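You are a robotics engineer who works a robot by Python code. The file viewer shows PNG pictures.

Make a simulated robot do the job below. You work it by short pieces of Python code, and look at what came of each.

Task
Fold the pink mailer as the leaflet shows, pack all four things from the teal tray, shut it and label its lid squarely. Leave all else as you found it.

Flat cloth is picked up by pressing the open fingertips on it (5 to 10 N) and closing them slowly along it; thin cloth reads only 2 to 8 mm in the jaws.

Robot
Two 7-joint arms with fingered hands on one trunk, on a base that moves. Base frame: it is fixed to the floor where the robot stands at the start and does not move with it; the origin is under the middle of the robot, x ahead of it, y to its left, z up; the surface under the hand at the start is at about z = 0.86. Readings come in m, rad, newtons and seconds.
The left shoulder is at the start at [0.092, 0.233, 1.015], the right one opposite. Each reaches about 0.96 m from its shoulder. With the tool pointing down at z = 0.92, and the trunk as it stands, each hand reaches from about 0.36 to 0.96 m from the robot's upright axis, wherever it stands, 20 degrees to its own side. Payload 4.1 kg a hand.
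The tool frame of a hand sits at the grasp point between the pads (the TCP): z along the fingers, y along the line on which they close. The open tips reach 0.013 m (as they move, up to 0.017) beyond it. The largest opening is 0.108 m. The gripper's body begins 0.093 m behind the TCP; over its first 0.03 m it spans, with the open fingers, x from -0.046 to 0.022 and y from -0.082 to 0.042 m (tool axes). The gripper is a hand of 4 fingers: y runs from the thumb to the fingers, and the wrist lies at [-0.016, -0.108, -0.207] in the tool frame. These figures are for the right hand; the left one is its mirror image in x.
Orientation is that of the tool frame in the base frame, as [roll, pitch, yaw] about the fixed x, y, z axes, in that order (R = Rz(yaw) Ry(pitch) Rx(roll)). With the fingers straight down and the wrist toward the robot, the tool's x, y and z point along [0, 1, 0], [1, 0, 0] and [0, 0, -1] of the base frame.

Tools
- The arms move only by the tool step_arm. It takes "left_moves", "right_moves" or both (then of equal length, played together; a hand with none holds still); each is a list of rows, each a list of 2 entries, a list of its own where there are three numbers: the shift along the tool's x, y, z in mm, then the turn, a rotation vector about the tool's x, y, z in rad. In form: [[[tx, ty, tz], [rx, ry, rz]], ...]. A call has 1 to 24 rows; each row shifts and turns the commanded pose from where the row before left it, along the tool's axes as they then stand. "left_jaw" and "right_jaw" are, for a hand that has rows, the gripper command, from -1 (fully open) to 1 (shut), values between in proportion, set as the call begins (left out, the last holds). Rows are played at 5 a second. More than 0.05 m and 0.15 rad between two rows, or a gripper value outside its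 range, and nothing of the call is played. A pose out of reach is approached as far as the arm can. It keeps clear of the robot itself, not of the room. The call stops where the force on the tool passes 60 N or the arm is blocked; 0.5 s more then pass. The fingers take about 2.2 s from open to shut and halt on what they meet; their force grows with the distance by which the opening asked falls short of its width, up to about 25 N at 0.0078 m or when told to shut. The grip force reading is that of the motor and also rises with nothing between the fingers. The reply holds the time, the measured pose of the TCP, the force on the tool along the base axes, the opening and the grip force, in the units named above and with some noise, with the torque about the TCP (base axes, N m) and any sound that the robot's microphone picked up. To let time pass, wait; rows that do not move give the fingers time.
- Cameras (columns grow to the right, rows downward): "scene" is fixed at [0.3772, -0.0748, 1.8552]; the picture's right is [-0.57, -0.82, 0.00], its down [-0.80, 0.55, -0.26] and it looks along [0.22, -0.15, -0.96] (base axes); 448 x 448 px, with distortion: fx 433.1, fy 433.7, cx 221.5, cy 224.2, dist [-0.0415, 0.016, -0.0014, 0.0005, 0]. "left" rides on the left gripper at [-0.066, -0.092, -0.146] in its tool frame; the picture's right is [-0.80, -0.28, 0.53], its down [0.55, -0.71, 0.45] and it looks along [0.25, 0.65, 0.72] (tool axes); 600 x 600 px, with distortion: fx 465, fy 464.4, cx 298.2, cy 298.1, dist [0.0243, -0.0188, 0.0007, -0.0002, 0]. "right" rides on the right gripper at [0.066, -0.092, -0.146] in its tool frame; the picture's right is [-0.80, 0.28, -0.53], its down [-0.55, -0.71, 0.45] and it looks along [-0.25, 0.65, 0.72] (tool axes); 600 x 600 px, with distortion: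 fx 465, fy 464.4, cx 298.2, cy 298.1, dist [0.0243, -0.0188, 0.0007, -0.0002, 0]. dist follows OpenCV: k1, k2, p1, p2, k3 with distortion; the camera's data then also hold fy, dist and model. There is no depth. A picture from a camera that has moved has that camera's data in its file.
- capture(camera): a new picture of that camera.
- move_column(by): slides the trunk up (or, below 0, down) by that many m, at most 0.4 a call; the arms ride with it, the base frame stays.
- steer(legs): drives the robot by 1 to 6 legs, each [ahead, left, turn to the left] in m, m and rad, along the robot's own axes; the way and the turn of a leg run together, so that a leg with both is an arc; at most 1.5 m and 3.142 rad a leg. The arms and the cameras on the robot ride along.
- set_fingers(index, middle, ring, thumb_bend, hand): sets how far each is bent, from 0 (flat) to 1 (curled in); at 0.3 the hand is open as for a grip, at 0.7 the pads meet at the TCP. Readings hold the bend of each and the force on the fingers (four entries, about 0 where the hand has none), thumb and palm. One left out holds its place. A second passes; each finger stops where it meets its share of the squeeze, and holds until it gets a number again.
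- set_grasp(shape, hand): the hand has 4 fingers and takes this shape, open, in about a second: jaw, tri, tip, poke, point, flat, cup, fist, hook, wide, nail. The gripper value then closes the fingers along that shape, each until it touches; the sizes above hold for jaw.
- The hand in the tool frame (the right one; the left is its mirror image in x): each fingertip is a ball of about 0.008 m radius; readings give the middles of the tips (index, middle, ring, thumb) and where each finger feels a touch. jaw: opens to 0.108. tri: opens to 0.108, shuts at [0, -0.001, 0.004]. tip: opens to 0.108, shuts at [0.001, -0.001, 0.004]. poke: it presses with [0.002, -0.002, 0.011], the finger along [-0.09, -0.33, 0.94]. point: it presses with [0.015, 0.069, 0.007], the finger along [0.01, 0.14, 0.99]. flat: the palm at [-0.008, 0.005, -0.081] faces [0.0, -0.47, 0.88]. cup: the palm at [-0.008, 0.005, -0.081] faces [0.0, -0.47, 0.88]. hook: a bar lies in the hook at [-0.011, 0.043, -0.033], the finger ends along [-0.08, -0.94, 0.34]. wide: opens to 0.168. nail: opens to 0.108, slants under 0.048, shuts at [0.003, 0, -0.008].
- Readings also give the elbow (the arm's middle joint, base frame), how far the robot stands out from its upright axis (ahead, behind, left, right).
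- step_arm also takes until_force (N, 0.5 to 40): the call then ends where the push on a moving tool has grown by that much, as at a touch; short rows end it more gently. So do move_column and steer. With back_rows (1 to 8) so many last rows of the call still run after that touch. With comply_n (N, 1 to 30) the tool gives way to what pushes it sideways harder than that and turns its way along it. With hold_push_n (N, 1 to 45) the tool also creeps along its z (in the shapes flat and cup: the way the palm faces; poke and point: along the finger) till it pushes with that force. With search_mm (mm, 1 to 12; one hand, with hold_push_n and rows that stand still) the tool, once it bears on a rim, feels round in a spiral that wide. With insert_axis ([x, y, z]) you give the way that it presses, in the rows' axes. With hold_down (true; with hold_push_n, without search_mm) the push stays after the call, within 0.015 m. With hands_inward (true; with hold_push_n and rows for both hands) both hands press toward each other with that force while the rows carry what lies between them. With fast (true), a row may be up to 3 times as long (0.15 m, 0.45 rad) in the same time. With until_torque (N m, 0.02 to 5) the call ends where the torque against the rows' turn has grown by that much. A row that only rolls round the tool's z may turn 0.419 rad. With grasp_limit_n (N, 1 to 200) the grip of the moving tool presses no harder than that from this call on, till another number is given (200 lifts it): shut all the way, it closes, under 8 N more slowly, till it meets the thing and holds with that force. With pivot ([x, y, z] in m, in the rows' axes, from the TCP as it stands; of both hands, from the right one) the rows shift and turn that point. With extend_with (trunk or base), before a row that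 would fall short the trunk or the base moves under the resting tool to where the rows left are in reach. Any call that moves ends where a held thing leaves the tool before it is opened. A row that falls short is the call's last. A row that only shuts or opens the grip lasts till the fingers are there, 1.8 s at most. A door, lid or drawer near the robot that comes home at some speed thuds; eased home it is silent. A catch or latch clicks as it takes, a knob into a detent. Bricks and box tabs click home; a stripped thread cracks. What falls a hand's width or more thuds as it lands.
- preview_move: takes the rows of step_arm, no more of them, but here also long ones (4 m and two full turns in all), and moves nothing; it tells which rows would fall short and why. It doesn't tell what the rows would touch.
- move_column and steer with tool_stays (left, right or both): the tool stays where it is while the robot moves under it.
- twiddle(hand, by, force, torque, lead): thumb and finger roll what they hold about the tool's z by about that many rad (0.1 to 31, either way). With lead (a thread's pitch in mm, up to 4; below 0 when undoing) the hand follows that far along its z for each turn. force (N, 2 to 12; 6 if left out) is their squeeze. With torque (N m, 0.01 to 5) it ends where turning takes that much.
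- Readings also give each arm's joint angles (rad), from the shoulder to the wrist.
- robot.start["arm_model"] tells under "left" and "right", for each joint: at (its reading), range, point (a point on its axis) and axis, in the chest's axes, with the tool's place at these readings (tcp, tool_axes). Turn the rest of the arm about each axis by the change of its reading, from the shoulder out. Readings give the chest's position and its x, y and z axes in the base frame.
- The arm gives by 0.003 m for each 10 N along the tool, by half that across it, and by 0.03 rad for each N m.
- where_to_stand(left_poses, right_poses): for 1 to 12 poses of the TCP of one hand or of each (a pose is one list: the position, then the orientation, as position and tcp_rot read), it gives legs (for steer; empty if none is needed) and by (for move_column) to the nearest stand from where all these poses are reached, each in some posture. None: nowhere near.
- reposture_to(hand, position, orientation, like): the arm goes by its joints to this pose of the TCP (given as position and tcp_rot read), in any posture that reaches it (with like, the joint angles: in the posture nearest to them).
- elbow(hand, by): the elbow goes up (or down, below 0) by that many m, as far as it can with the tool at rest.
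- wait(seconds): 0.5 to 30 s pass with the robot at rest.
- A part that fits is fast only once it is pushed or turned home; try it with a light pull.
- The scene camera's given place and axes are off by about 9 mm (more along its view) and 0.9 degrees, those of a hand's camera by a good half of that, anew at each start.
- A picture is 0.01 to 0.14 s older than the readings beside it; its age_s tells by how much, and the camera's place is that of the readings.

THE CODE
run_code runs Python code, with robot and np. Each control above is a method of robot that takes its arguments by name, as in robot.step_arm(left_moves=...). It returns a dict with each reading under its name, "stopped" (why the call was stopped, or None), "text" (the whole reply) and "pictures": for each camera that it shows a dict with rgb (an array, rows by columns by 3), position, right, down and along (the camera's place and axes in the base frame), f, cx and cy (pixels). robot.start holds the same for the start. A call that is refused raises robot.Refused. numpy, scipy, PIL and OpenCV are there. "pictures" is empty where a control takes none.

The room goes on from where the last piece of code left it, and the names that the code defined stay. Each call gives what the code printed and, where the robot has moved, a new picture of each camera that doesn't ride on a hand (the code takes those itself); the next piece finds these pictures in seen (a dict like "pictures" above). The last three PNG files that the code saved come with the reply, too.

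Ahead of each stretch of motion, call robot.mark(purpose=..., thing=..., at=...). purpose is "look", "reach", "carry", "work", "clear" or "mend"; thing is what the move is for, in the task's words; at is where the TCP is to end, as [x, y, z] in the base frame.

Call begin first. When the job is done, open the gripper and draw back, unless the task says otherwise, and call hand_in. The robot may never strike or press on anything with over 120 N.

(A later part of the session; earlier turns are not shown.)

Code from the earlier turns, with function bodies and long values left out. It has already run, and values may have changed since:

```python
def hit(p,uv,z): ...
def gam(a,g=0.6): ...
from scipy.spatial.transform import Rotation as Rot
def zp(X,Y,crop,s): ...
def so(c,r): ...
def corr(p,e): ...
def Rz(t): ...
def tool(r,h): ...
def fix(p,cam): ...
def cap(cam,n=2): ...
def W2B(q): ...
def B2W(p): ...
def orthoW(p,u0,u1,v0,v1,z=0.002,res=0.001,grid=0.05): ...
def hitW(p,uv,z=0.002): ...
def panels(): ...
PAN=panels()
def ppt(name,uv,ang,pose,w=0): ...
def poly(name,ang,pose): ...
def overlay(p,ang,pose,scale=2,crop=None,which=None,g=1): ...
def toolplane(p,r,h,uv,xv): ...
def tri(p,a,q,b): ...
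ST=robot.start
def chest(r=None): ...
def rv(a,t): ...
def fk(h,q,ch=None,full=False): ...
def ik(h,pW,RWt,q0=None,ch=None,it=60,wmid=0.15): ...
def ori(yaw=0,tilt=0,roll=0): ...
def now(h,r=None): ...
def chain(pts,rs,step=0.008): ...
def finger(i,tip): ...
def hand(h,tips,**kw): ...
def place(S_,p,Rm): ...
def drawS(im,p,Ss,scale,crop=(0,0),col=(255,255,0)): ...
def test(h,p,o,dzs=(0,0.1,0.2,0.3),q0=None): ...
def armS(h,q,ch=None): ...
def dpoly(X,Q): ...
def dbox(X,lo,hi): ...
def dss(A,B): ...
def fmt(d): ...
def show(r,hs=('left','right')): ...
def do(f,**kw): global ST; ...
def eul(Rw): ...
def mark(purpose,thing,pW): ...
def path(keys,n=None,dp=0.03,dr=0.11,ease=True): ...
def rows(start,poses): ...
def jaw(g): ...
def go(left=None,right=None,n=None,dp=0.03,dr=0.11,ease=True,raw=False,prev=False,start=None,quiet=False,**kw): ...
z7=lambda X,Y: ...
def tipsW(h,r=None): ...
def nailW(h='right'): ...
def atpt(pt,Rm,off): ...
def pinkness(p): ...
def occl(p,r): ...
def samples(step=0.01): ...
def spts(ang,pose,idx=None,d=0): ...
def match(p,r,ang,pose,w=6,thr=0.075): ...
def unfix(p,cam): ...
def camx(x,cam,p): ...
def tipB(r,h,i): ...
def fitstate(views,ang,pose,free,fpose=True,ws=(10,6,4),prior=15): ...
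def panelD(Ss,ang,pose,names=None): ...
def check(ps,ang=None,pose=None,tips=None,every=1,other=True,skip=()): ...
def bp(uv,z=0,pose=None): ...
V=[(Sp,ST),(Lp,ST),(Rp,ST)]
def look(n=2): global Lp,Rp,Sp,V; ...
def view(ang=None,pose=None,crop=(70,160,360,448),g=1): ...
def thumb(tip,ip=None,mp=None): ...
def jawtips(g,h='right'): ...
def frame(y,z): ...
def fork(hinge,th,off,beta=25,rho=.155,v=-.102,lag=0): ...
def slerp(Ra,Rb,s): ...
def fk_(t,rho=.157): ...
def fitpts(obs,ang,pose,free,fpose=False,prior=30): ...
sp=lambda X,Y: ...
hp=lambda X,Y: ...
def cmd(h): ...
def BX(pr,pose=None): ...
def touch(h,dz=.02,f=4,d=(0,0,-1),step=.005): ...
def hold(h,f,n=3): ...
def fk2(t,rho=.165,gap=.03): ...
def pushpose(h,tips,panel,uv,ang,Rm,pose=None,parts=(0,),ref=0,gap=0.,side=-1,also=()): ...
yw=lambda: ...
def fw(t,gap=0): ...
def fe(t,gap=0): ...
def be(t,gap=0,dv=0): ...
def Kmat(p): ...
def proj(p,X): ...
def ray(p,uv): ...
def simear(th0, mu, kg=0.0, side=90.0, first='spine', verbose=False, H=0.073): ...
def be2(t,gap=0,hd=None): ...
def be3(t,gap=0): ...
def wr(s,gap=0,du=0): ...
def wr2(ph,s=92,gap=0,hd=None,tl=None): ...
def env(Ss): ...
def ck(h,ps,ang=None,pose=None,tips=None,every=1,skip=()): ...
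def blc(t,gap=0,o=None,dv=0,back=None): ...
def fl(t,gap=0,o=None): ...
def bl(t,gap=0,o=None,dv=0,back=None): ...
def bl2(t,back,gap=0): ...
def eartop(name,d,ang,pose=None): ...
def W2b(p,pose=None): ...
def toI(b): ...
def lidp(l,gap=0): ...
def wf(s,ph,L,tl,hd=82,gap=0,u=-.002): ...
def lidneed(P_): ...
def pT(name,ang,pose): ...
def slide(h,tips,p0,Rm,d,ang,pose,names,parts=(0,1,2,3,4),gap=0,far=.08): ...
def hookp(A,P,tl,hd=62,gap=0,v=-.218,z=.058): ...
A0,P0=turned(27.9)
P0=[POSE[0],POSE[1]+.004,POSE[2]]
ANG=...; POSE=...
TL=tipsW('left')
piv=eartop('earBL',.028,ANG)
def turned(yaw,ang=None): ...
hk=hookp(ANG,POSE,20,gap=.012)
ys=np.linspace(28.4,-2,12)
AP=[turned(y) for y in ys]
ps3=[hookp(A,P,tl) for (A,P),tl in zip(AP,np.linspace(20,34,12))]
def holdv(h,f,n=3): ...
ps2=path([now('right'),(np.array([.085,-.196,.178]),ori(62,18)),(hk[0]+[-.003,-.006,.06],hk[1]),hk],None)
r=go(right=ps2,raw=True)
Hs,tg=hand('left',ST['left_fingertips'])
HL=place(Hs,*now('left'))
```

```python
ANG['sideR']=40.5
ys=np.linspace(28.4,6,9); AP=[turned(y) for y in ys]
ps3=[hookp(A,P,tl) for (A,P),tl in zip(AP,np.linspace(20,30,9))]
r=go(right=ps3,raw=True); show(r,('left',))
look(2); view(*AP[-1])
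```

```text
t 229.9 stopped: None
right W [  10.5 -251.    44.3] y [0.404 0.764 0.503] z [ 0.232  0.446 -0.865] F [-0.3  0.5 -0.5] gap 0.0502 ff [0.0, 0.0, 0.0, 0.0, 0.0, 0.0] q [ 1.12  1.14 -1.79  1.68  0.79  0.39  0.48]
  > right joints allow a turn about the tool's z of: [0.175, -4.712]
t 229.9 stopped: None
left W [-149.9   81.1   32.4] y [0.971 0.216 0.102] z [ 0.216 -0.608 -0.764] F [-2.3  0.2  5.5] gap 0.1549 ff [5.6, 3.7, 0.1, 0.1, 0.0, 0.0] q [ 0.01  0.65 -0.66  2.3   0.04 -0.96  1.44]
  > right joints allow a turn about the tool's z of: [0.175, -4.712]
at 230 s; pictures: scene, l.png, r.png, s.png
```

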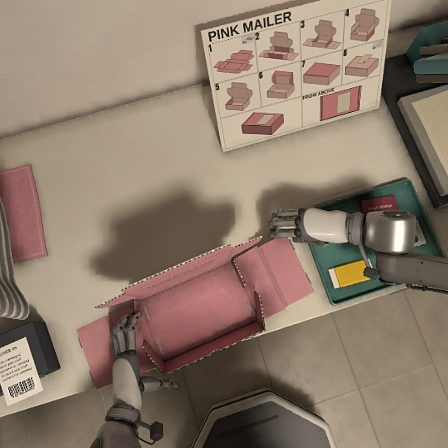

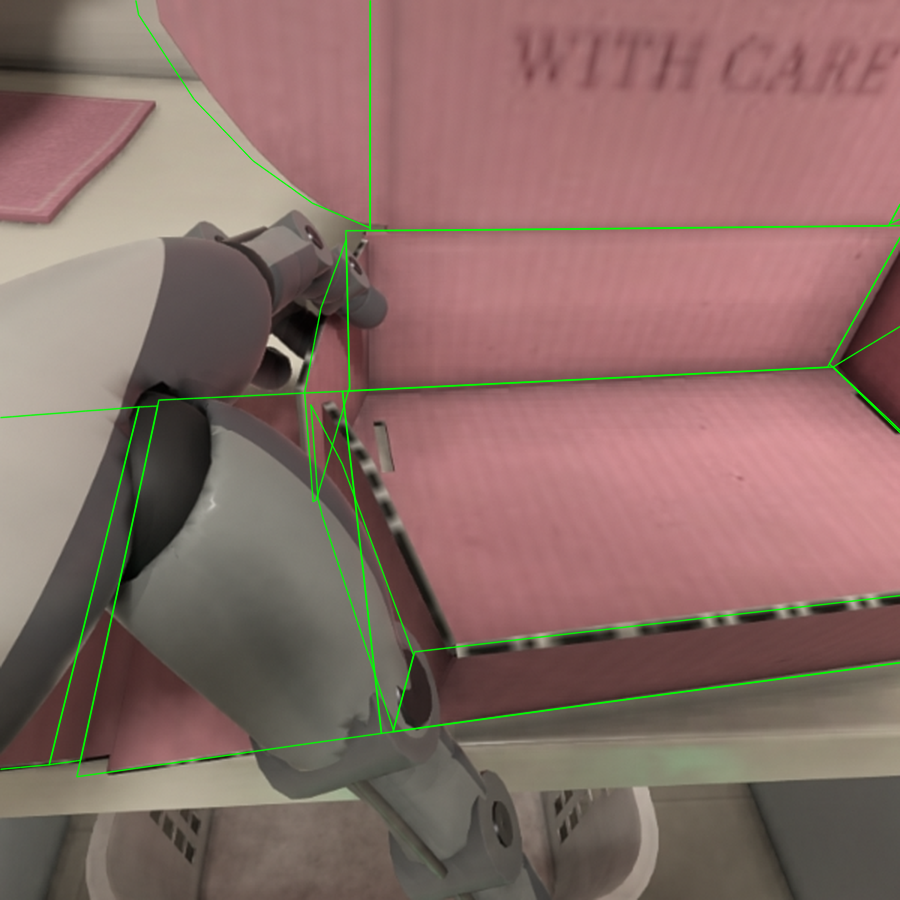

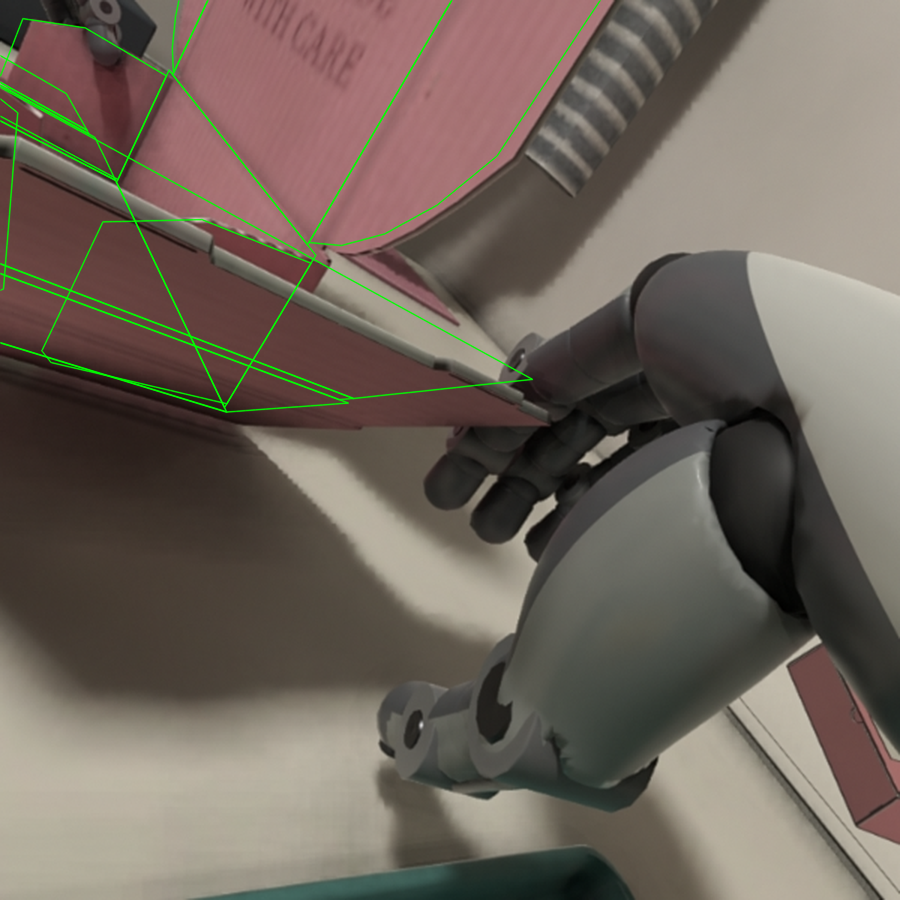

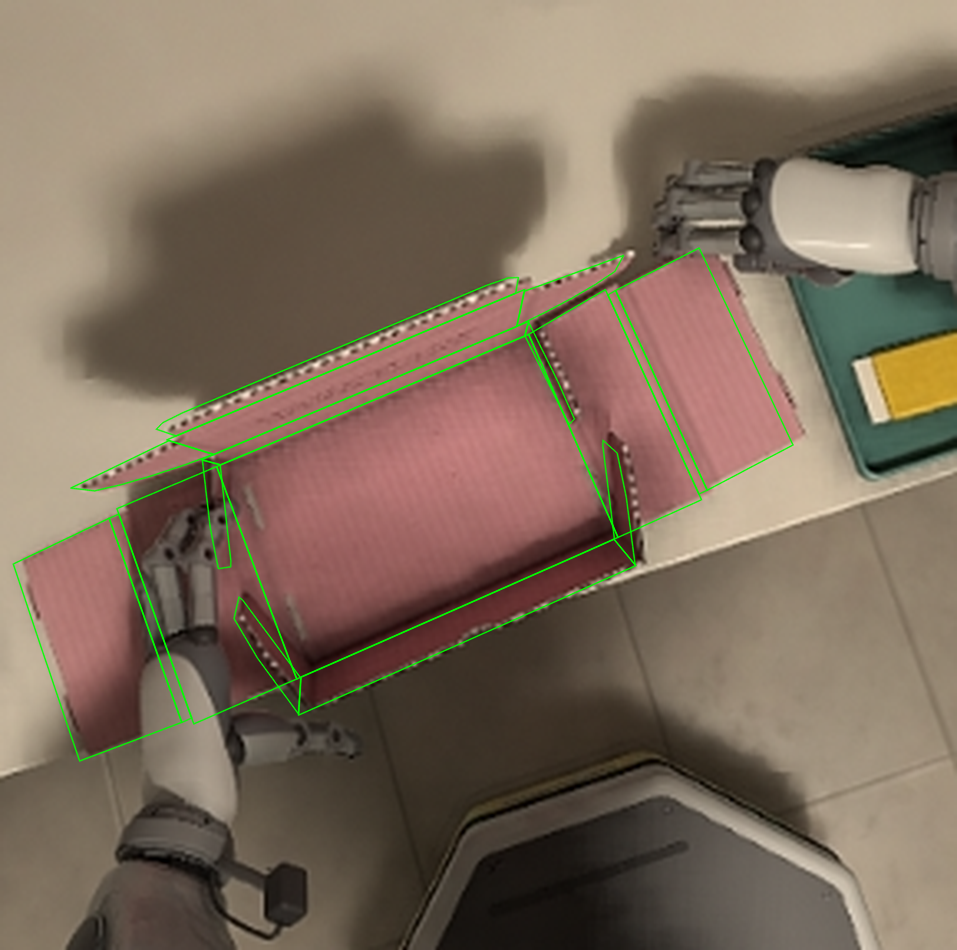

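```python
A,P=AP[-1]
ANG,POSE=fitstate(V,dict(A,earBL=70,sideR=39),[P[0]+.001,P[1]-.006,P[2]],['back','lid','front','earFR','earBR','earFL','earBL','sideR'],ws=(6,4,3),prior=5)
view(); TL=tipsW('left'); print([ (W2b(t)*1e3).round(1) for t in TL], ST['left_bend'], ST['left_touch'])
pl,Rl=now('left'); print([ (W2b(pl+Rl@t)*1e3).round(1) for t in ST['left_touch'] if t is not None])
piv=eartop('earBL',.028,ANG)
Hs,tg=hand('left',ST['left_fingertips']); HL=place(Hs,*now('left'))
for y in (6,3,0,-3,-5,-8):
    A,P=turned(y); print(y,(np.array(P[:2])*1e3).round(),[ (nm,min(d,key=d.get),round(min(d.values())*1e3)) for t_,nm in enumerate(['idx','mid','rng','thb','body']) for d in [panelD(HL[tg==t_],A,P,[n for n in PAN if n!='earBL'])]])
```

```text
n [143, 70, 60] pose [-87.9 -17.4] 6.31 {'back': '97.1±0.6', 'lid': '-7.8±0.9', 'front': '73.3±0.2', 'earFR': '80.2±7.0', 'earBR': '86.8±2.2', 'earFL': '78.1±0.7', 'earBL': '70.0±0.7', 'sideR': '37.9±0.1'}
[array([ 37.7, 118.5,  63.6]), array([ 40.1, 136.7,  51.1]), array([ 36.2, 150.8,  41.6]), array([-126.9,  106.1,   21.3])] [0.11, 0.12, 0.1, 0.2] [[-0.0063, 0.0928, -0.0286], [0.007, 0.0916, -0.0181], None, None]
[array([ 36.9, 127.9,  67.7]), array([ 37. , 131.4,  51.1])]
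6 [-89. -17.] [('idx', 'earFL', 20), ('mid', 'back', 29), ('rng', 'sideL', 32), ('thb', 'front', 14), ('body', 'earFL', 31)]
3 [-95. -14.] [('idx', 'earFL', 18), ('mid', 'earFL', 25), ('rng', 'sideL', 32), ('thb', 'front', 8), ('body', 'earFL', 27)]
0 [-101.  -11.] [('idx', 'earFL', 15), ('mid', 'earFL', 20), ('rng', 'earFL', 30), ('thb', 'front', 3), ('body', 'earFL', 23)]
-3 [-107.   -7.] [('idx', 'earFL', 14), ('mid', 'earFL', 16), ('rng', 'earFL', 25), ('thb', 'front', 0), ('body', 'earFL', 19)]
-5 [-111.   -4.] [('idx', 'earFL', 14), ('mid', 'earFL', 13), ('rng', 'earFL', 22), ('thb', 'front', 0), ('body', 'earFL', 17)]
-8 [-116.   -0.] [('idx', 'earFL', 14), ('mid', 'earFL', 9), ('rng', 'earFL', 17), ('thb', 'front', -1), ('body', 'earFL', 14)]
at 230 s; pictures: l.png, r.png, s.png
```

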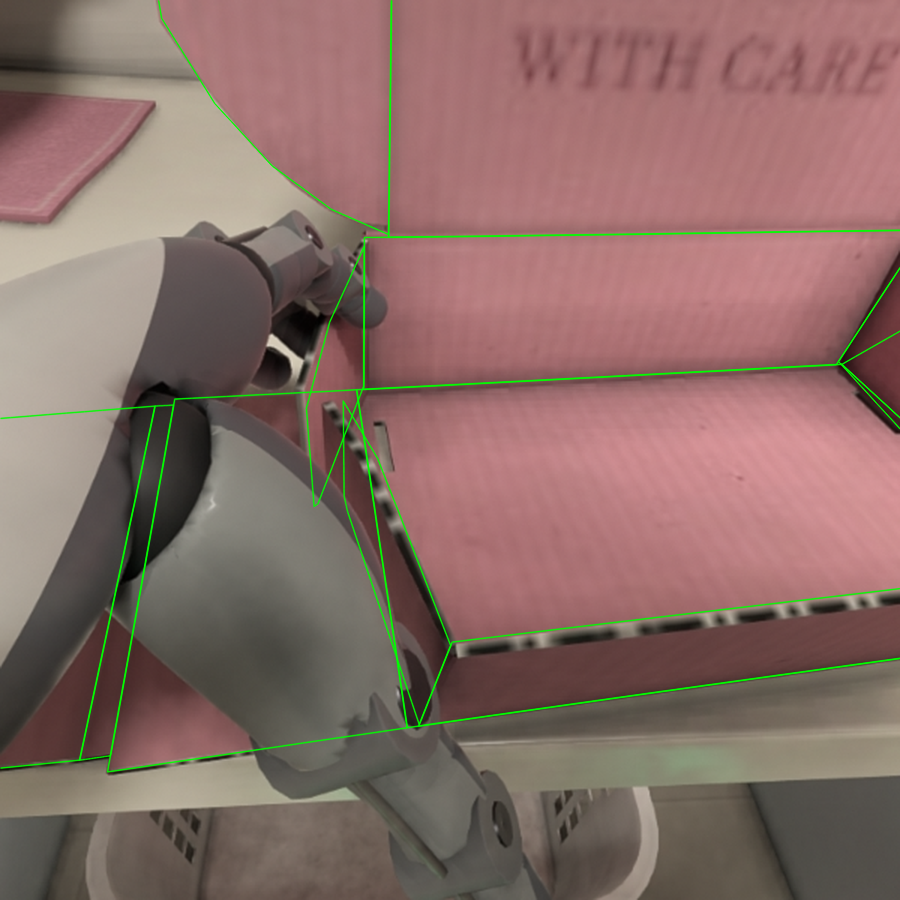

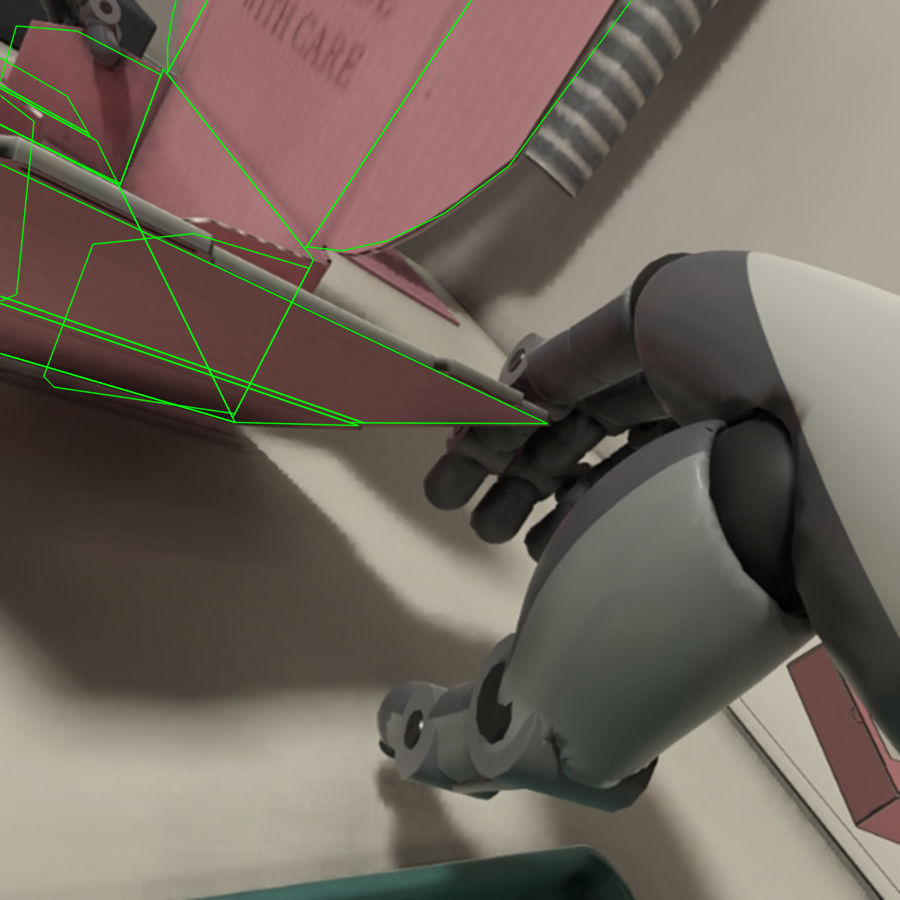

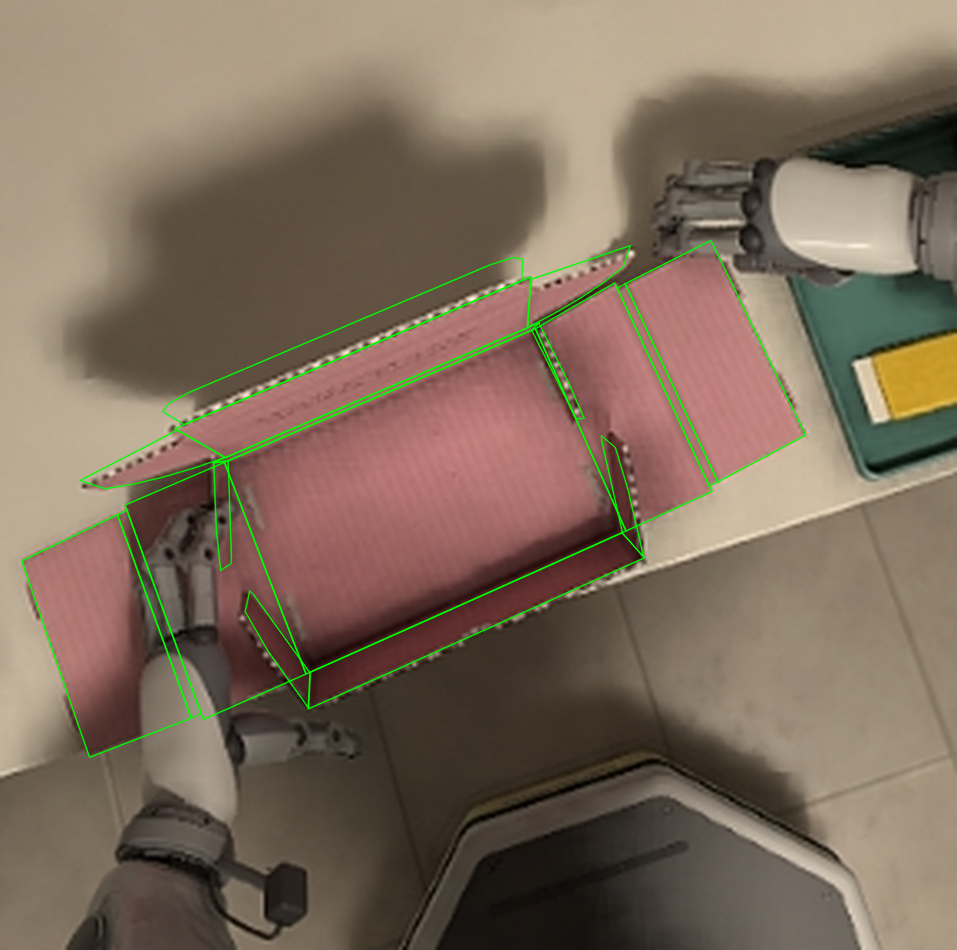

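```python
ANG.update(back=93,lid=-1,earFR=76,earFL=76); POSE=[-.0895,-.0165,np.radians(6.0)]
pl,Rl=now('left'); tc=[pl+Rl@t for t in ST['left_touch'] if t is not None]; pv=np.array([*((tc[0]+tc[1])/2)[:2],.069]); offL=Rl.T@(pv-pl); print(pv*1e3,W2b(pv)*1e3,offL*1e3)
def Lpose(pvW,dh=0,dt=0,dr=0):
    return atpt(pvW,ori(12.5+dh,6+dt,-40+dr),offL)
print(Rot.from_matrix(ori(12.5,6,-40)@Rl.T).magnitude())
Hs,tg=hand('left',ST['left_fingertips'])
for yaw in (3,):
  # box turned about the pivot first
  q=W2b(pv); P=[*(pv-Rz(np.radians(yaw))@q)[:2],np.radians(yaw)]
  for dv in (.108,):
    pw=bp((.038,dv),.069,P)
    for dh in (0,5,10,15):
      for dt,dr in ((0,0),(-5,0),(5,0),(0,-8),(0,8)):
        HL=place(Hs,*Lpose(pw,dh,dt,dr)); out=[]
        for f in (73,80,85,90):
            A=dict(ANG,front=f,earBL=99,earFL=80)
            out.append('f%d: thb %.0f/%.0f oth %.0f'%(f,panelD(HL[tg==3],A,P,['front'])['front']*1e3,panelD(HL[tg==3],A,P,['earFL'])['earFL']*1e3,min(panelD(HL[tg!=3],A,P,['front','earFL']).values())*1e3))
        th=HL[tg==3]; k=np.argmin(dpoly(th[:,:3],poly('front',dict(ANG,front=73),P))-th[:,3])
        print(dh,dt,dr,out,(W2b(th[k,:3],P)*1e3).round(),'tbl %.0f'%(env(HL)['table']*1e3))
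```

```text
[-65.4543 115.4694  69.    ] [ 37.7085 128.733   69.    ] [ -5.7644  93.1774 -30.6784]
0.06967742208093465
0 0 0 ['f73: thb -2/3 oth 8', 'f80: thb 5/7 oth 11', 'f85: thb 10/12 oth 12', 'f90: thb 16/17 oth 15'] [-107.  103.   75.] tbl 34
0 -5 0 ['f73: thb 2/5 oth 14', 'f80: thb 9/10 oth 17', 'f85: thb 13/15 oth 18', 'f90: thb 19/20 oth 19'] [-109.  108.   79.] tbl 34
0 5 0 ['f73: thb -5/1 oth 2', 'f80: thb 2/6 oth 4', 'f85: thb 8/10 oth 6', 'f90: thb 13/15 oth 9'] [-105.  100.   72.] tbl 30
0 0 -8 ['f73: thb -3/0 oth 6', 'f80: thb 4/6 oth 9', 'f85: thb 9/10 oth 10', 'f90: thb 15/15 oth 12'] [-107.  104.   73.] tbl 31
0 0 8 ['f73: thb -1/5 oth 11', 'f80: thb 6/10 oth 14', 'f85: thb 11/14 oth 15', 'f90: thb 17/19 oth 18'] [-109.   99.   72.] tbl 37
5 0 0 ['f73: thb -3/10 oth 4', 'f80: thb 4/12 oth 7', 'f85: thb 10/16 oth 9', 'f90: thb 15/20 oth 11'] [-106.   91.   75.] tbl 34
5 -5 0 ['f73: thb 2/11 oth 10', 'f80: thb 8/14 oth 13', 'f85: thb 13/17 oth 14', 'f90: thb 19/22 oth 15'] [-110.   90.   73.] tbl 34
5 5 0 ['f73: thb -7/10 oth -2', 'f80: thb 1/12 oth -0', 'f85: thb 7/15 oth 2', 'f90: thb 13/19 oth 6'] [-104.   87.   72.] tbl 25
5 0 -8 ['f73: thb -4/6 oth 1', 'f80: thb 3/9 oth 3', 'f85: thb 9/13 oth 5', 'f90: thb 15/17 oth 8'] [-106.   92.   73.] tbl 31
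5 0 8 ['f73: thb -2/13 oth 8', 'f80: thb 5/16 oth 11', 'f85: thb 10/19 oth 13', 'f90: thb 16/22 oth 14'] [-107.   86.   72.] tbl 37
10 0 0 ['f73: thb -5/18 oth 2', 'f80: thb 2/19 oth 4', 'f85: thb 8/21 oth 5', 'f90: thb 14/24 oth 7'] [-105.   74.   69.] tbl 31
10 -5 0 ['f73: thb -0/19 oth 6', 'f80: thb 7/20 oth 8', 'f85: thb 12/22 oth 10', 'f90: thb 17/25 oth 11'] [-108.   77.   73.] tbl 34
10 5 0 ['f73: thb -9/18 oth -4', 'f80: thb -1/19 oth -1', 'f85: thb 5/21 oth 0', 'f90: thb 11/24 oth 2'] [-102.   75.   72.] tbl 19
10 0 -8 ['f73: thb -6/13 oth -3', 'f80: thb 2/15 oth -1', 'f85: thb 8/17 oth 1', 'f90: thb 13/21 oth 4'] [-104.   79.   73.] tbl 31
10 0 8 ['f73: thb -4/23 oth 3', 'f80: thb 3/23 oth 5', 'f85: thb 8/25 oth 7', 'f90: thb 14/28 oth 9'] [-105.   74.   72.] tbl 32
15 0 0 ['f73: thb -8/27 oth -5', 'f80: thb -1/27 oth -3', 'f85: thb 5/28 oth -1', 'f90: thb 11/30 oth 1'] [-101.   62.   69.] tbl 26
15 -5 0 ['f73: thb -3/27 oth 1', 'f80: thb 4/27 oth 3', 'f85: thb 9/28 oth 4', 'f90: thb 15/31 oth 6'] [-105.   65.   73.] tbl 34
15 5 0 ['f73: thb -12/27 oth -10', 'f80: thb -4/27 oth -8', 'f85: thb 2/28 oth -7', 'f90: thb 8/30 oth -6'] [-98.  63.  72.] tbl 12
15 0 -8 ['f73: thb -8/21 oth -6', 'f80: thb -1/21 oth -3', 'f85: thb 5/23 oth -2', 'f90: thb 11/25 oth -1'] [-101.   67.   73.] tbl 26
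15 0 8 ['f73: thb -8/32 oth -3', 'f80: thb 0/32 oth -1', 'f85: thb 5/33 oth 2', 'f90: thb 11/35 oth 4'] [-101.   61.   72.] tbl 27
at 230 s; pictures: none, as the robot has not moved
```

```python
SEQ=[(40,0,.058,44,66),(50,3,.058,52,76),(65,6,.056,50,78),(80,10,.052,48,80),(90,15,.048,46,82),(91,30,.045,45,82),(91,45,.043,44,82),(91,60,.042,40,83),(91,75,.042,33,84),(90,90,.042,26,85),(90,105,.045,17,86),(90,120,.05,8,86),(90,135,.058,1,86)]
P_keep=list(POSE); A_keep=dict(ANG)
for yaw in (6,0):
    q=W2b(pv,P_keep); POSE=[*(pv-Rz(np.radians(yaw))@q)[:2],np.radians(yaw)]; yb=yaw
    ANG=dict(A_keep,front=82,earBL=95)
    S_=[wf(s,ph,L,tl,hd,u=.02) for s,ph,L,tl,hd in SEQ]
    print('yaw',yaw,np.array(POSE[:2])*1e3); ck('right',[s[0] for s in S_],[dict(s[1],lid=-1) for s in S_],POSE)
POSE=P_keep; ANG=A_keep
```

```text
yaw 6 [-89.5 -16.5]
0 [ -62 -277   47] e0 m0.73 table 14 tray -2 [idx:innerR 2] [mid:innerR 4] LR 339
1 [ -60 -253   74] e0 m0.72 table 32 tray 12 [idx:innerR 2] [mid:innerR 3] [rng:innerR 11] LR 320
2 [ -63 -219  100] e0 m0.74  [idx:innerR 2] [mid:innerR 3] [rng:innerR 10] LR 288
3 [ -66 -181  111] e0 m0.75  [idx:innerR 2] [mid:innerR 6] [rng:innerR 10] LR 253
4 [ -68 -155  110] e0 m0.76  [idx:innerR 2] [mid:innerR 5] [rng:innerR 9] LR 227
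5 [ -70 -140  106] e0 m0.77  [idx:innerR 2] [mid:innerR 4] [rng:innerR 8] LR 212
6 [ -71 -130   99] e0 m0.78  [idx:innerR 2] [mid:innerR 3] [rng:innerR 7] LR 200
7 [ -72 -120   90] e0 m0.76  [idx:innerR 2] [mid:innerR 3] [rng:innerR 6] [thb:sideR 4] [thb:spineR 7] LR 186
8 [ -72 -114   82] e0 m0.69  [idx:innerR 2] [mid:innerR 2] [rng:innerR 5] [thb:sideR 1] [thb:earBR 5] LR 177
9 [ -72 -113   74] e0 m0.61  [idx:innerR 2] [mid:innerR 1] [rng:innerR 4] [thb:sideR 1] [thb:earBR 5] LR 168
10 [ -72 -111   67] e0 m0.50  [idx:innerR 2] [mid:innerR 1] [rng:innerR 4] [thb:sideR 1] [thb:earBR 4] LR 158
11 [ -72 -109   58] e0 m0.37  [idx:innerR 3] [mid:innerR 1] [rng:innerR 3] [thb:sideR 1] [thb:earBR 4] [arm:dustR 12] LR 150
12 [ -72 -109   44] e0 m0.28 table 33 [idx:innerR 3] [mid:innerR 1] [rng:innerR 3] [thb:sideR 2] [thb:spineR 2] [arm:dustR 5] LR 144
yaw 0 [-103.1628  -13.2636]
0 [-103 -276   47] e0 m0.65 table 14 tray -2 [idx:innerR 2] [mid:innerR 4] LR 333
1 [ -99 -252   74] e0 m0.80 table 39 tray 29 [idx:innerR 2] [mid:innerR 3] [rng:innerR 11] LR 319
2 [ -98 -217  100] e0 m0.71  [idx:innerR 2] [mid:innerR 3] [rng:innerR 10] LR 288
3 [ -97 -179  111] e0 m0.67  [idx:innerR 2] [mid:innerR 6] [rng:innerR 10] LR 254
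4 [ -97 -153  110] e0 m0.67  [idx:innerR 2] [mid:innerR 5] [rng:innerR 9] LR 228
5 [ -97 -138  106] e0 m0.66  [idx:innerR 2] [mid:innerR 4] [rng:innerR 8] LR 212
6 [ -97 -128   99] e0 m0.66  [idx:innerR 2] [mid:innerR 3] [rng:innerR 7] LR 200
7 [ -97 -118   90] e0 m0.67  [idx:innerR 2] [mid:innerR 3] [rng:innerR 6] [thb:sideR 4] [thb:spineR 7] LR 186
8 [ -96 -112   82] e0 m0.66  [idx:innerR 2] [mid:innerR 2] [rng:innerR 5] [thb:sideR 1] [thb:earBR 5] LR 177
9 [ -96 -111   74] e0 m0.66  [idx:innerR 2] [mid:innerR 1] [rng:innerR 4] [thb:sideR 1] [thb:earBR 5] LR 169
10 [ -96 -109   67] e0 m0.51  [idx:innerR 2] [mid:innerR 1] [rng:innerR 4] [thb:sideR 1] [thb:earBR 4] LR 158
11 [ -96 -107   58] e0 m0.37  [idx:innerR 3] [mid:innerR 1] [rng:innerR 3] [thb:sideR 1] [thb:earBR 4] [arm:dustR 12] LR 151
12 [ -96 -107   44] e0 m0.26 table 33 [idx:innerR 3] [mid:innerR 1] [rng:innerR 3] [thb:sideR 2] [thb:spineR 2] [arm:dustR 5] LR 144
at 230 s; pictures: none, as the robot has not moved
```

```python
def Lpose(pvW,dh=0,dt=0,dr=0):
    hd=np.radians(12.5); Rm=Rz(np.radians(dh))@Rz(hd)@rv((1,0,0),np.radians(dr))@rv((0,1,0),-np.radians(dt))@Rz(-hd)@Rl
    return atpt(pvW,Rm,offL)
Hs,tg=hand('left',ST['left_fingertips']); pw=bp((.0365,.110),.069)
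for dh in (5,8,11):
    for dt,dr in ((-6,0),(-3,0),(0,0),(4,0),(8,0),(8,6),(12,6)):
        HL=place(Hs,*Lpose(pw,dh,dt,dr)); out=[]
        for f in (73,80,85,90):
            A=dict(ANG,front=f,earBL=96,earFL=78)
            out.append('f%d: %.0f/%.0f oth %.0f'%(f,panelD(HL[tg==3],A,POSE,['front'])['front']*1e3,panelD(HL[tg==3],A,POSE,['earFL'])['earFL']*1e3,min(panelD(HL[tg!=3],A,POSE,['front','earFL']).values())*1e3))
        th=HL[tg==3]; k=np.argmin(dpoly(th[:,:3],poly('front',dict(ANG,front=73),POSE))-th[:,3])
        print(dh,dt,dr,out,(W2b(th[k,:3])*1e3).round(),'tbl %.0f'%(env(HL)['table']*1e3),'wing %.0f'%(min(panelD(HL,ANG,POSE,['sideL','innerL']).values())*1e3))
```

```text
5 -6 0 ['f73: 4/8 oth 13', 'f80: 11/13 oth 16', 'f85: 16/17 oth 17', 'f90: 21/22 oth 17'] [-112.  101.   75.] tbl 34 wing 32
5 -3 0 ['f73: 1/4 oth 11', 'f80: 8/9 oth 14', 'f85: 13/14 oth 16', 'f90: 18/19 oth 16'] [-110.  106.   74.] tbl 34 wing 32
5 0 0 ['f73: -1/0 oth 8', 'f80: 5/6 oth 12', 'f85: 11/12 oth 13', 'f90: 16/17 oth 15'] [-109.  110.   72.] tbl 34 wing 32
5 4 0 ['f73: -4/-3 oth 5', 'f80: 3/4 oth 8', 'f85: 9/9 oth 10', 'f90: 15/15 oth 12'] [-107.  114.   69.] tbl 30 wing 32
5 8 0 ['f73: -4/-4 oth 3', 'f80: 2/3 oth 6', 'f85: 8/8 oth 7', 'f90: 14/14 oth 9'] [-106.  118.   65.] tbl 24 wing 32
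5 8 6 ['f73: -5/-4 oth 4', 'f80: 3/3 oth 7', 'f85: 8/9 oth 9', 'f90: 14/14 oth 11'] [-106.  118.   69.] tbl 26 wing 34
5 12 6 ['f73: -4/-4 oth 2', 'f80: 3/3 oth 3', 'f85: 8/9 oth 5', 'f90: 14/14 oth 8'] [-105.  122.   66.] tbl 20 wing 30
8 -6 0 ['f73: 4/12 oth 11', 'f80: 10/15 oth 13', 'f85: 16/19 oth 15', 'f90: 21/23 oth 14'] [-112.   94.   75.] tbl 34 wing 32
8 -3 0 ['f73: 1/7 oth 9', 'f80: 8/11 oth 12', 'f85: 13/15 oth 13', 'f90: 18/20 oth 14'] [-110.   98.   74.] tbl 34 wing 32
8 0 0 ['f73: -2/3 oth 6', 'f80: 5/8 oth 9', 'f85: 11/12 oth 11', 'f90: 16/17 oth 13'] [-108.  102.   72.] tbl 34 wing 32
8 4 0 ['f73: -4/-2 oth 3', 'f80: 3/4 oth 5', 'f85: 8/9 oth 7', 'f90: 14/15 oth 9'] [-106.  110.   75.] tbl 27 wing 32
8 8 0 ['f73: -7/-6 oth -0', 'f80: 1/2 oth 2', 'f85: 7/7 oth 4', 'f90: 13/13 oth 6'] [-105.  114.   71.] tbl 21 wing 32
8 8 6 ['f73: -6/-4 oth 1', 'f80: 2/2 oth 4', 'f85: 7/8 oth 6', 'f90: 13/14 oth 9'] [-106.  111.   69.] tbl 24 wing 34
8 12 6 ['f73: -7/-6 oth -1', 'f80: 1/1 oth 1', 'f85: 6/7 oth 3', 'f90: 12/13 oth 6'] [-105.  118.   73.] tbl 18 wing 33
11 -6 0 ['f73: 3/16 oth 9', 'f80: 10/18 oth 11', 'f85: 15/21 oth 12', 'f90: 20/25 oth 12'] [-111.   86.   75.] tbl 34 wing 32
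11 -3 0 ['f73: 0/11 oth 7', 'f80: 7/14 oth 9', 'f85: 13/17 oth 11', 'f90: 18/21 oth 12'] [-109.   91.   74.] tbl 34 wing 32
11 0 0 ['f73: -2/7 oth 4', 'f80: 5/10 oth 6', 'f85: 11/14 oth 8', 'f90: 16/19 oth 11'] [-108.   95.   72.] tbl 32 wing 32
11 4 0 ['f73: -5/1 oth -0', 'f80: 3/6 oth 2', 'f85: 8/10 oth 4', 'f90: 14/16 oth 7'] [-106.  103.   75.] tbl 24 wing 32
11 8 0 ['f73: -7/-4 oth -4', 'f80: 1/2 oth -1', 'f85: 7/8 oth 1', 'f90: 13/13 oth 4'] [-105.  107.   71.] tbl 18 wing 32
11 8 6 ['f73: -6/-2 oth -2', 'f80: 2/4 oth 1', 'f85: 7/9 oth 3', 'f90: 13/14 oth 7'] [-106.  103.   69.] tbl 21 wing 34
11 12 6 ['f73: -8/-6 oth -5', 'f80: 0/1 oth -2', 'f85: 6/7 oth 0', 'f90: 12/13 oth 3'] [-105.  111.   73.] tbl 16 wing 35
at 230 s; pictures: none, as the robot has not moved
```

```python
k1=Lpose(bp((.0372,.122),.0695),3,-4); k2=Lpose(bp((.0365,.109),.0695),10,-4)
ps=path([now('left'),k1,k2],7)
mark('work','pink mailer (hold left back ear inboard)',k2[0])
ax=now('left')[1].T@[0,0,-1.]
r=go(left=ps,raw=True,hold_push_n=3.5,hold_down=True,insert_axis=[float(a) for a in ax]); show(r,('right',))
look(2); view(dict(ANG,earBL=95))
pl2,Rl2=now('left'); print([ (W2b(pl2+Rl2@t)*1e3).round(1) for t in ST['left_touch'] if t is not None])
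```

```text
t 231.9 stopped: None
left W [-143.3   45.5   38.8] y [0.921 0.388 0.031] z [ 0.269 -0.578 -0.77 ] F [0.4 2.1 4.2] gap 0.155 ff [4.4, 4.9, 0.0, 0.0, 0.0, 0.0] q [ 0.06  0.46 -0.72  2.3  -0.14 -1.22  1.55]
  > left joints allow a turn about the tool's z of: [5.934, -0.873]
t 231.9 stopped: None
right W [  10.2 -250.7   44.4] y [0.404 0.764 0.503] z [ 0.232  0.446 -0.865] F [ 0.  -0.1  0.1] gap 0.0502 ff [0.0, 0.0, 0.0, 0.1, 0.0, 0.1] q [ 1.12  1.14 -1.79  1.68  0.78  0.39  0.48]
  > left joints allow a turn about the tool's z of: [5.934, -0.873]
[array([ 36.9, 106.8,  67.5]), array([ 40.7, 110.4,  49.4])]
at 232 s; pictures: scene, l.png, r.png, s.png
```

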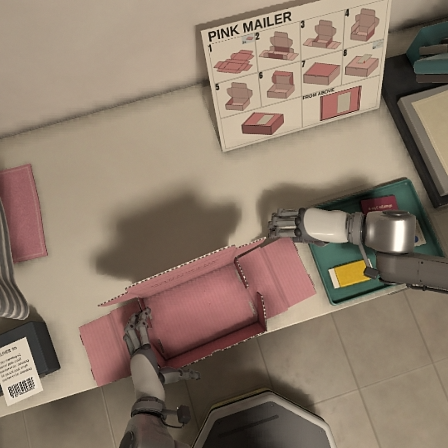

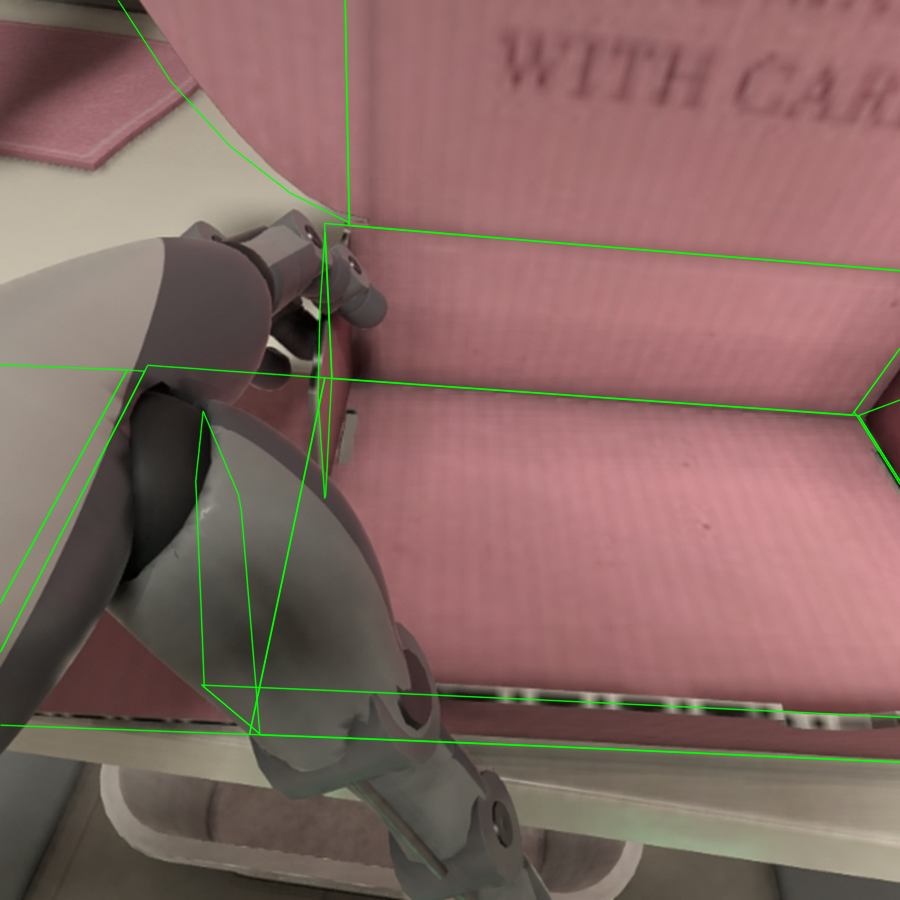

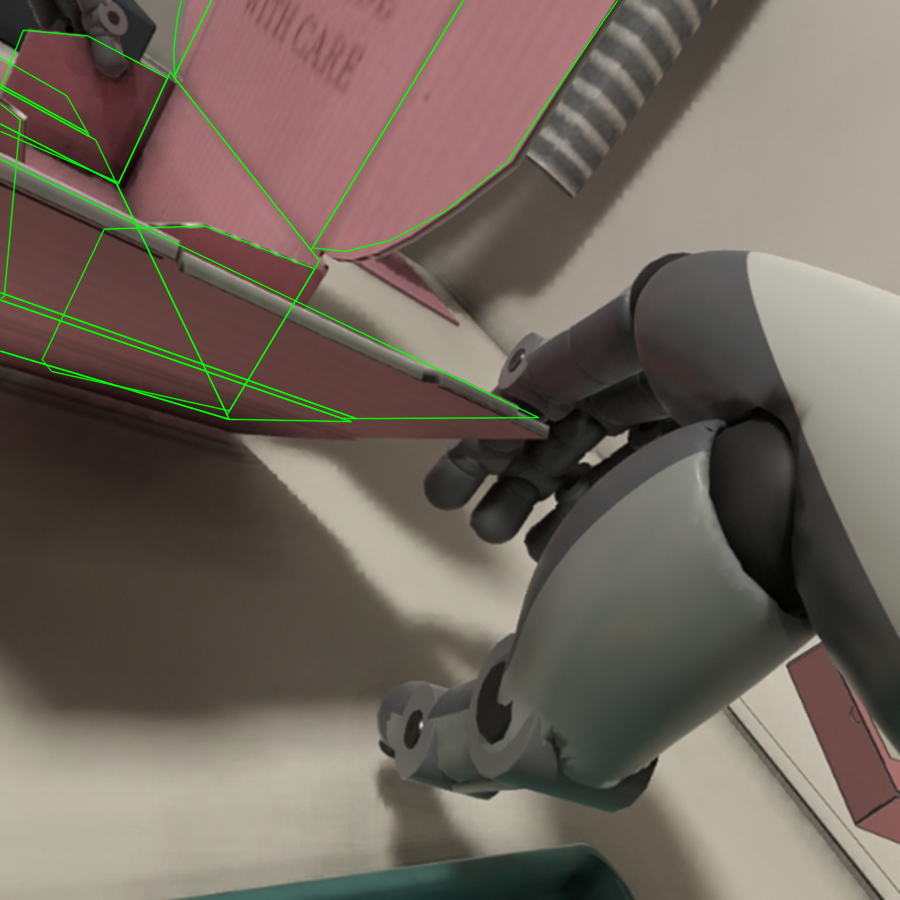

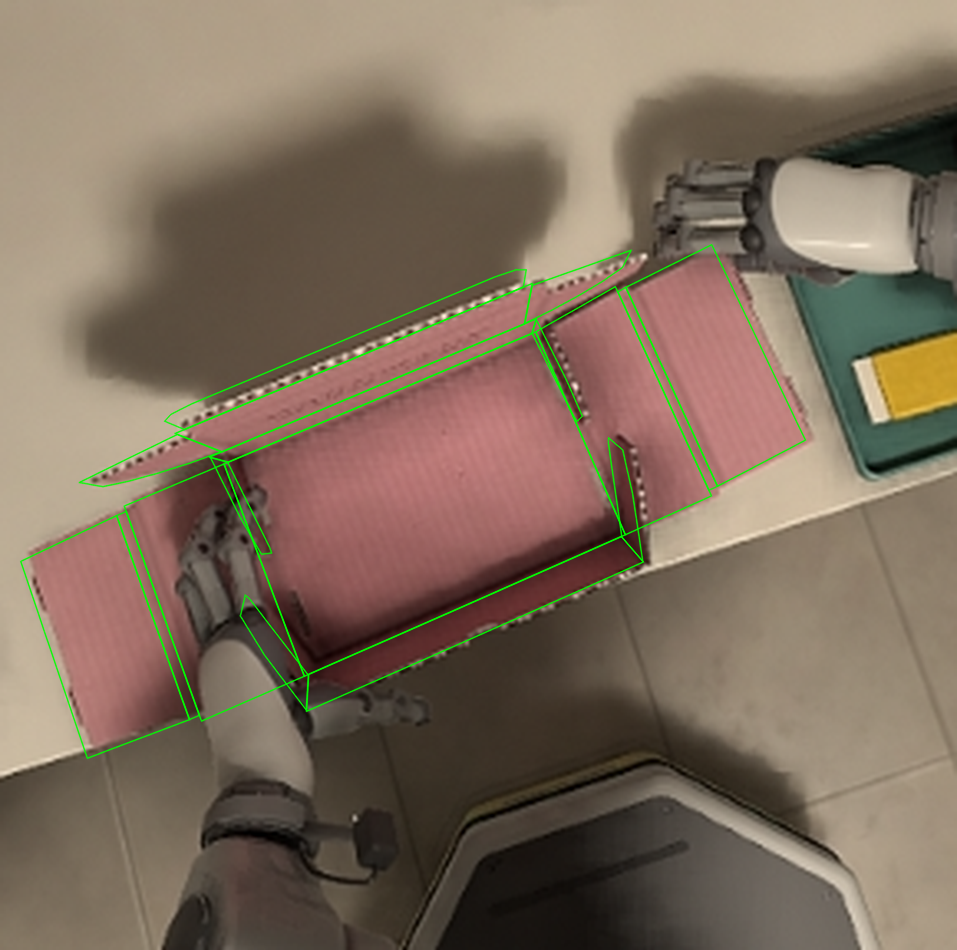

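```python
r=holdv('left',8,3); show(r,('left',))
r=do(robot.set_fingers,hand='left',thumb_bend=0.40); show(r,('left',)); print(r['left_bend'],r['left_fingertips'],r['left_touch'])
look(2)
ANG,POSE=fitstate(V,dict(ANG,earBL=90,front=80),[POSE[0]+.001,POSE[1]-.005,np.radians(5.3)],['front','earFR','earBR','earFL','earBL','sideR'],ws=(8,5,3),prior=8)
view()
```

```text
t 232.7 stopped: None
left W [-143.4   46.1   38.8] y [0.921 0.387 0.035] z [ 0.272 -0.577 -0.77 ] F [0.4 0.8 7.2] gap 0.155 ff [5.0, 4.8, 0.1, 0.0, 0.0, 0.2] q [ 0.05  0.46 -0.72  2.29 -0.14 -1.21  1.55]
  > left joints allow a turn about the tool's z of: [5.934, -0.873]
t 233.6 stopped: None
left W [-143.4   46.    38.8] y [0.922 0.386 0.037] z [ 0.272 -0.576 -0.771] F [-0.4  0.8  6.3] gap 0.1413 ff [4.8, 4.8, 0.1, 0.0, 1.0, 0.0] q [ 0.05  0.46 -0.72  2.29 -0.14 -1.21  1.55]
[0.11, 0.11, 0.1, 0.23] [[-0.0109, 0.0922, -0.0194], [0.0123, 0.095, -0.0209], [0.028, 0.092, -0.0232], [0.0066, -0.0614, 0.0003]] [[-0.0059, 0.0932, -0.0298], [0.0062, 0.0977, -0.0163], None, [0.0023, -0.032, -0.0473]]
n [137, 50, 40] pose [-89.  -21.4] 5.47 {'front': '80.2±0.4', 'earFR': '78.2±8.9', 'earBR': '91.5±2.2', 'earFL': '80.8±0.9', 'earBL': '91.8±0.7', 'sideR': '37.2±0.1'}
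at 234 s; pictures: scene, l.png, r.png, s.png
```

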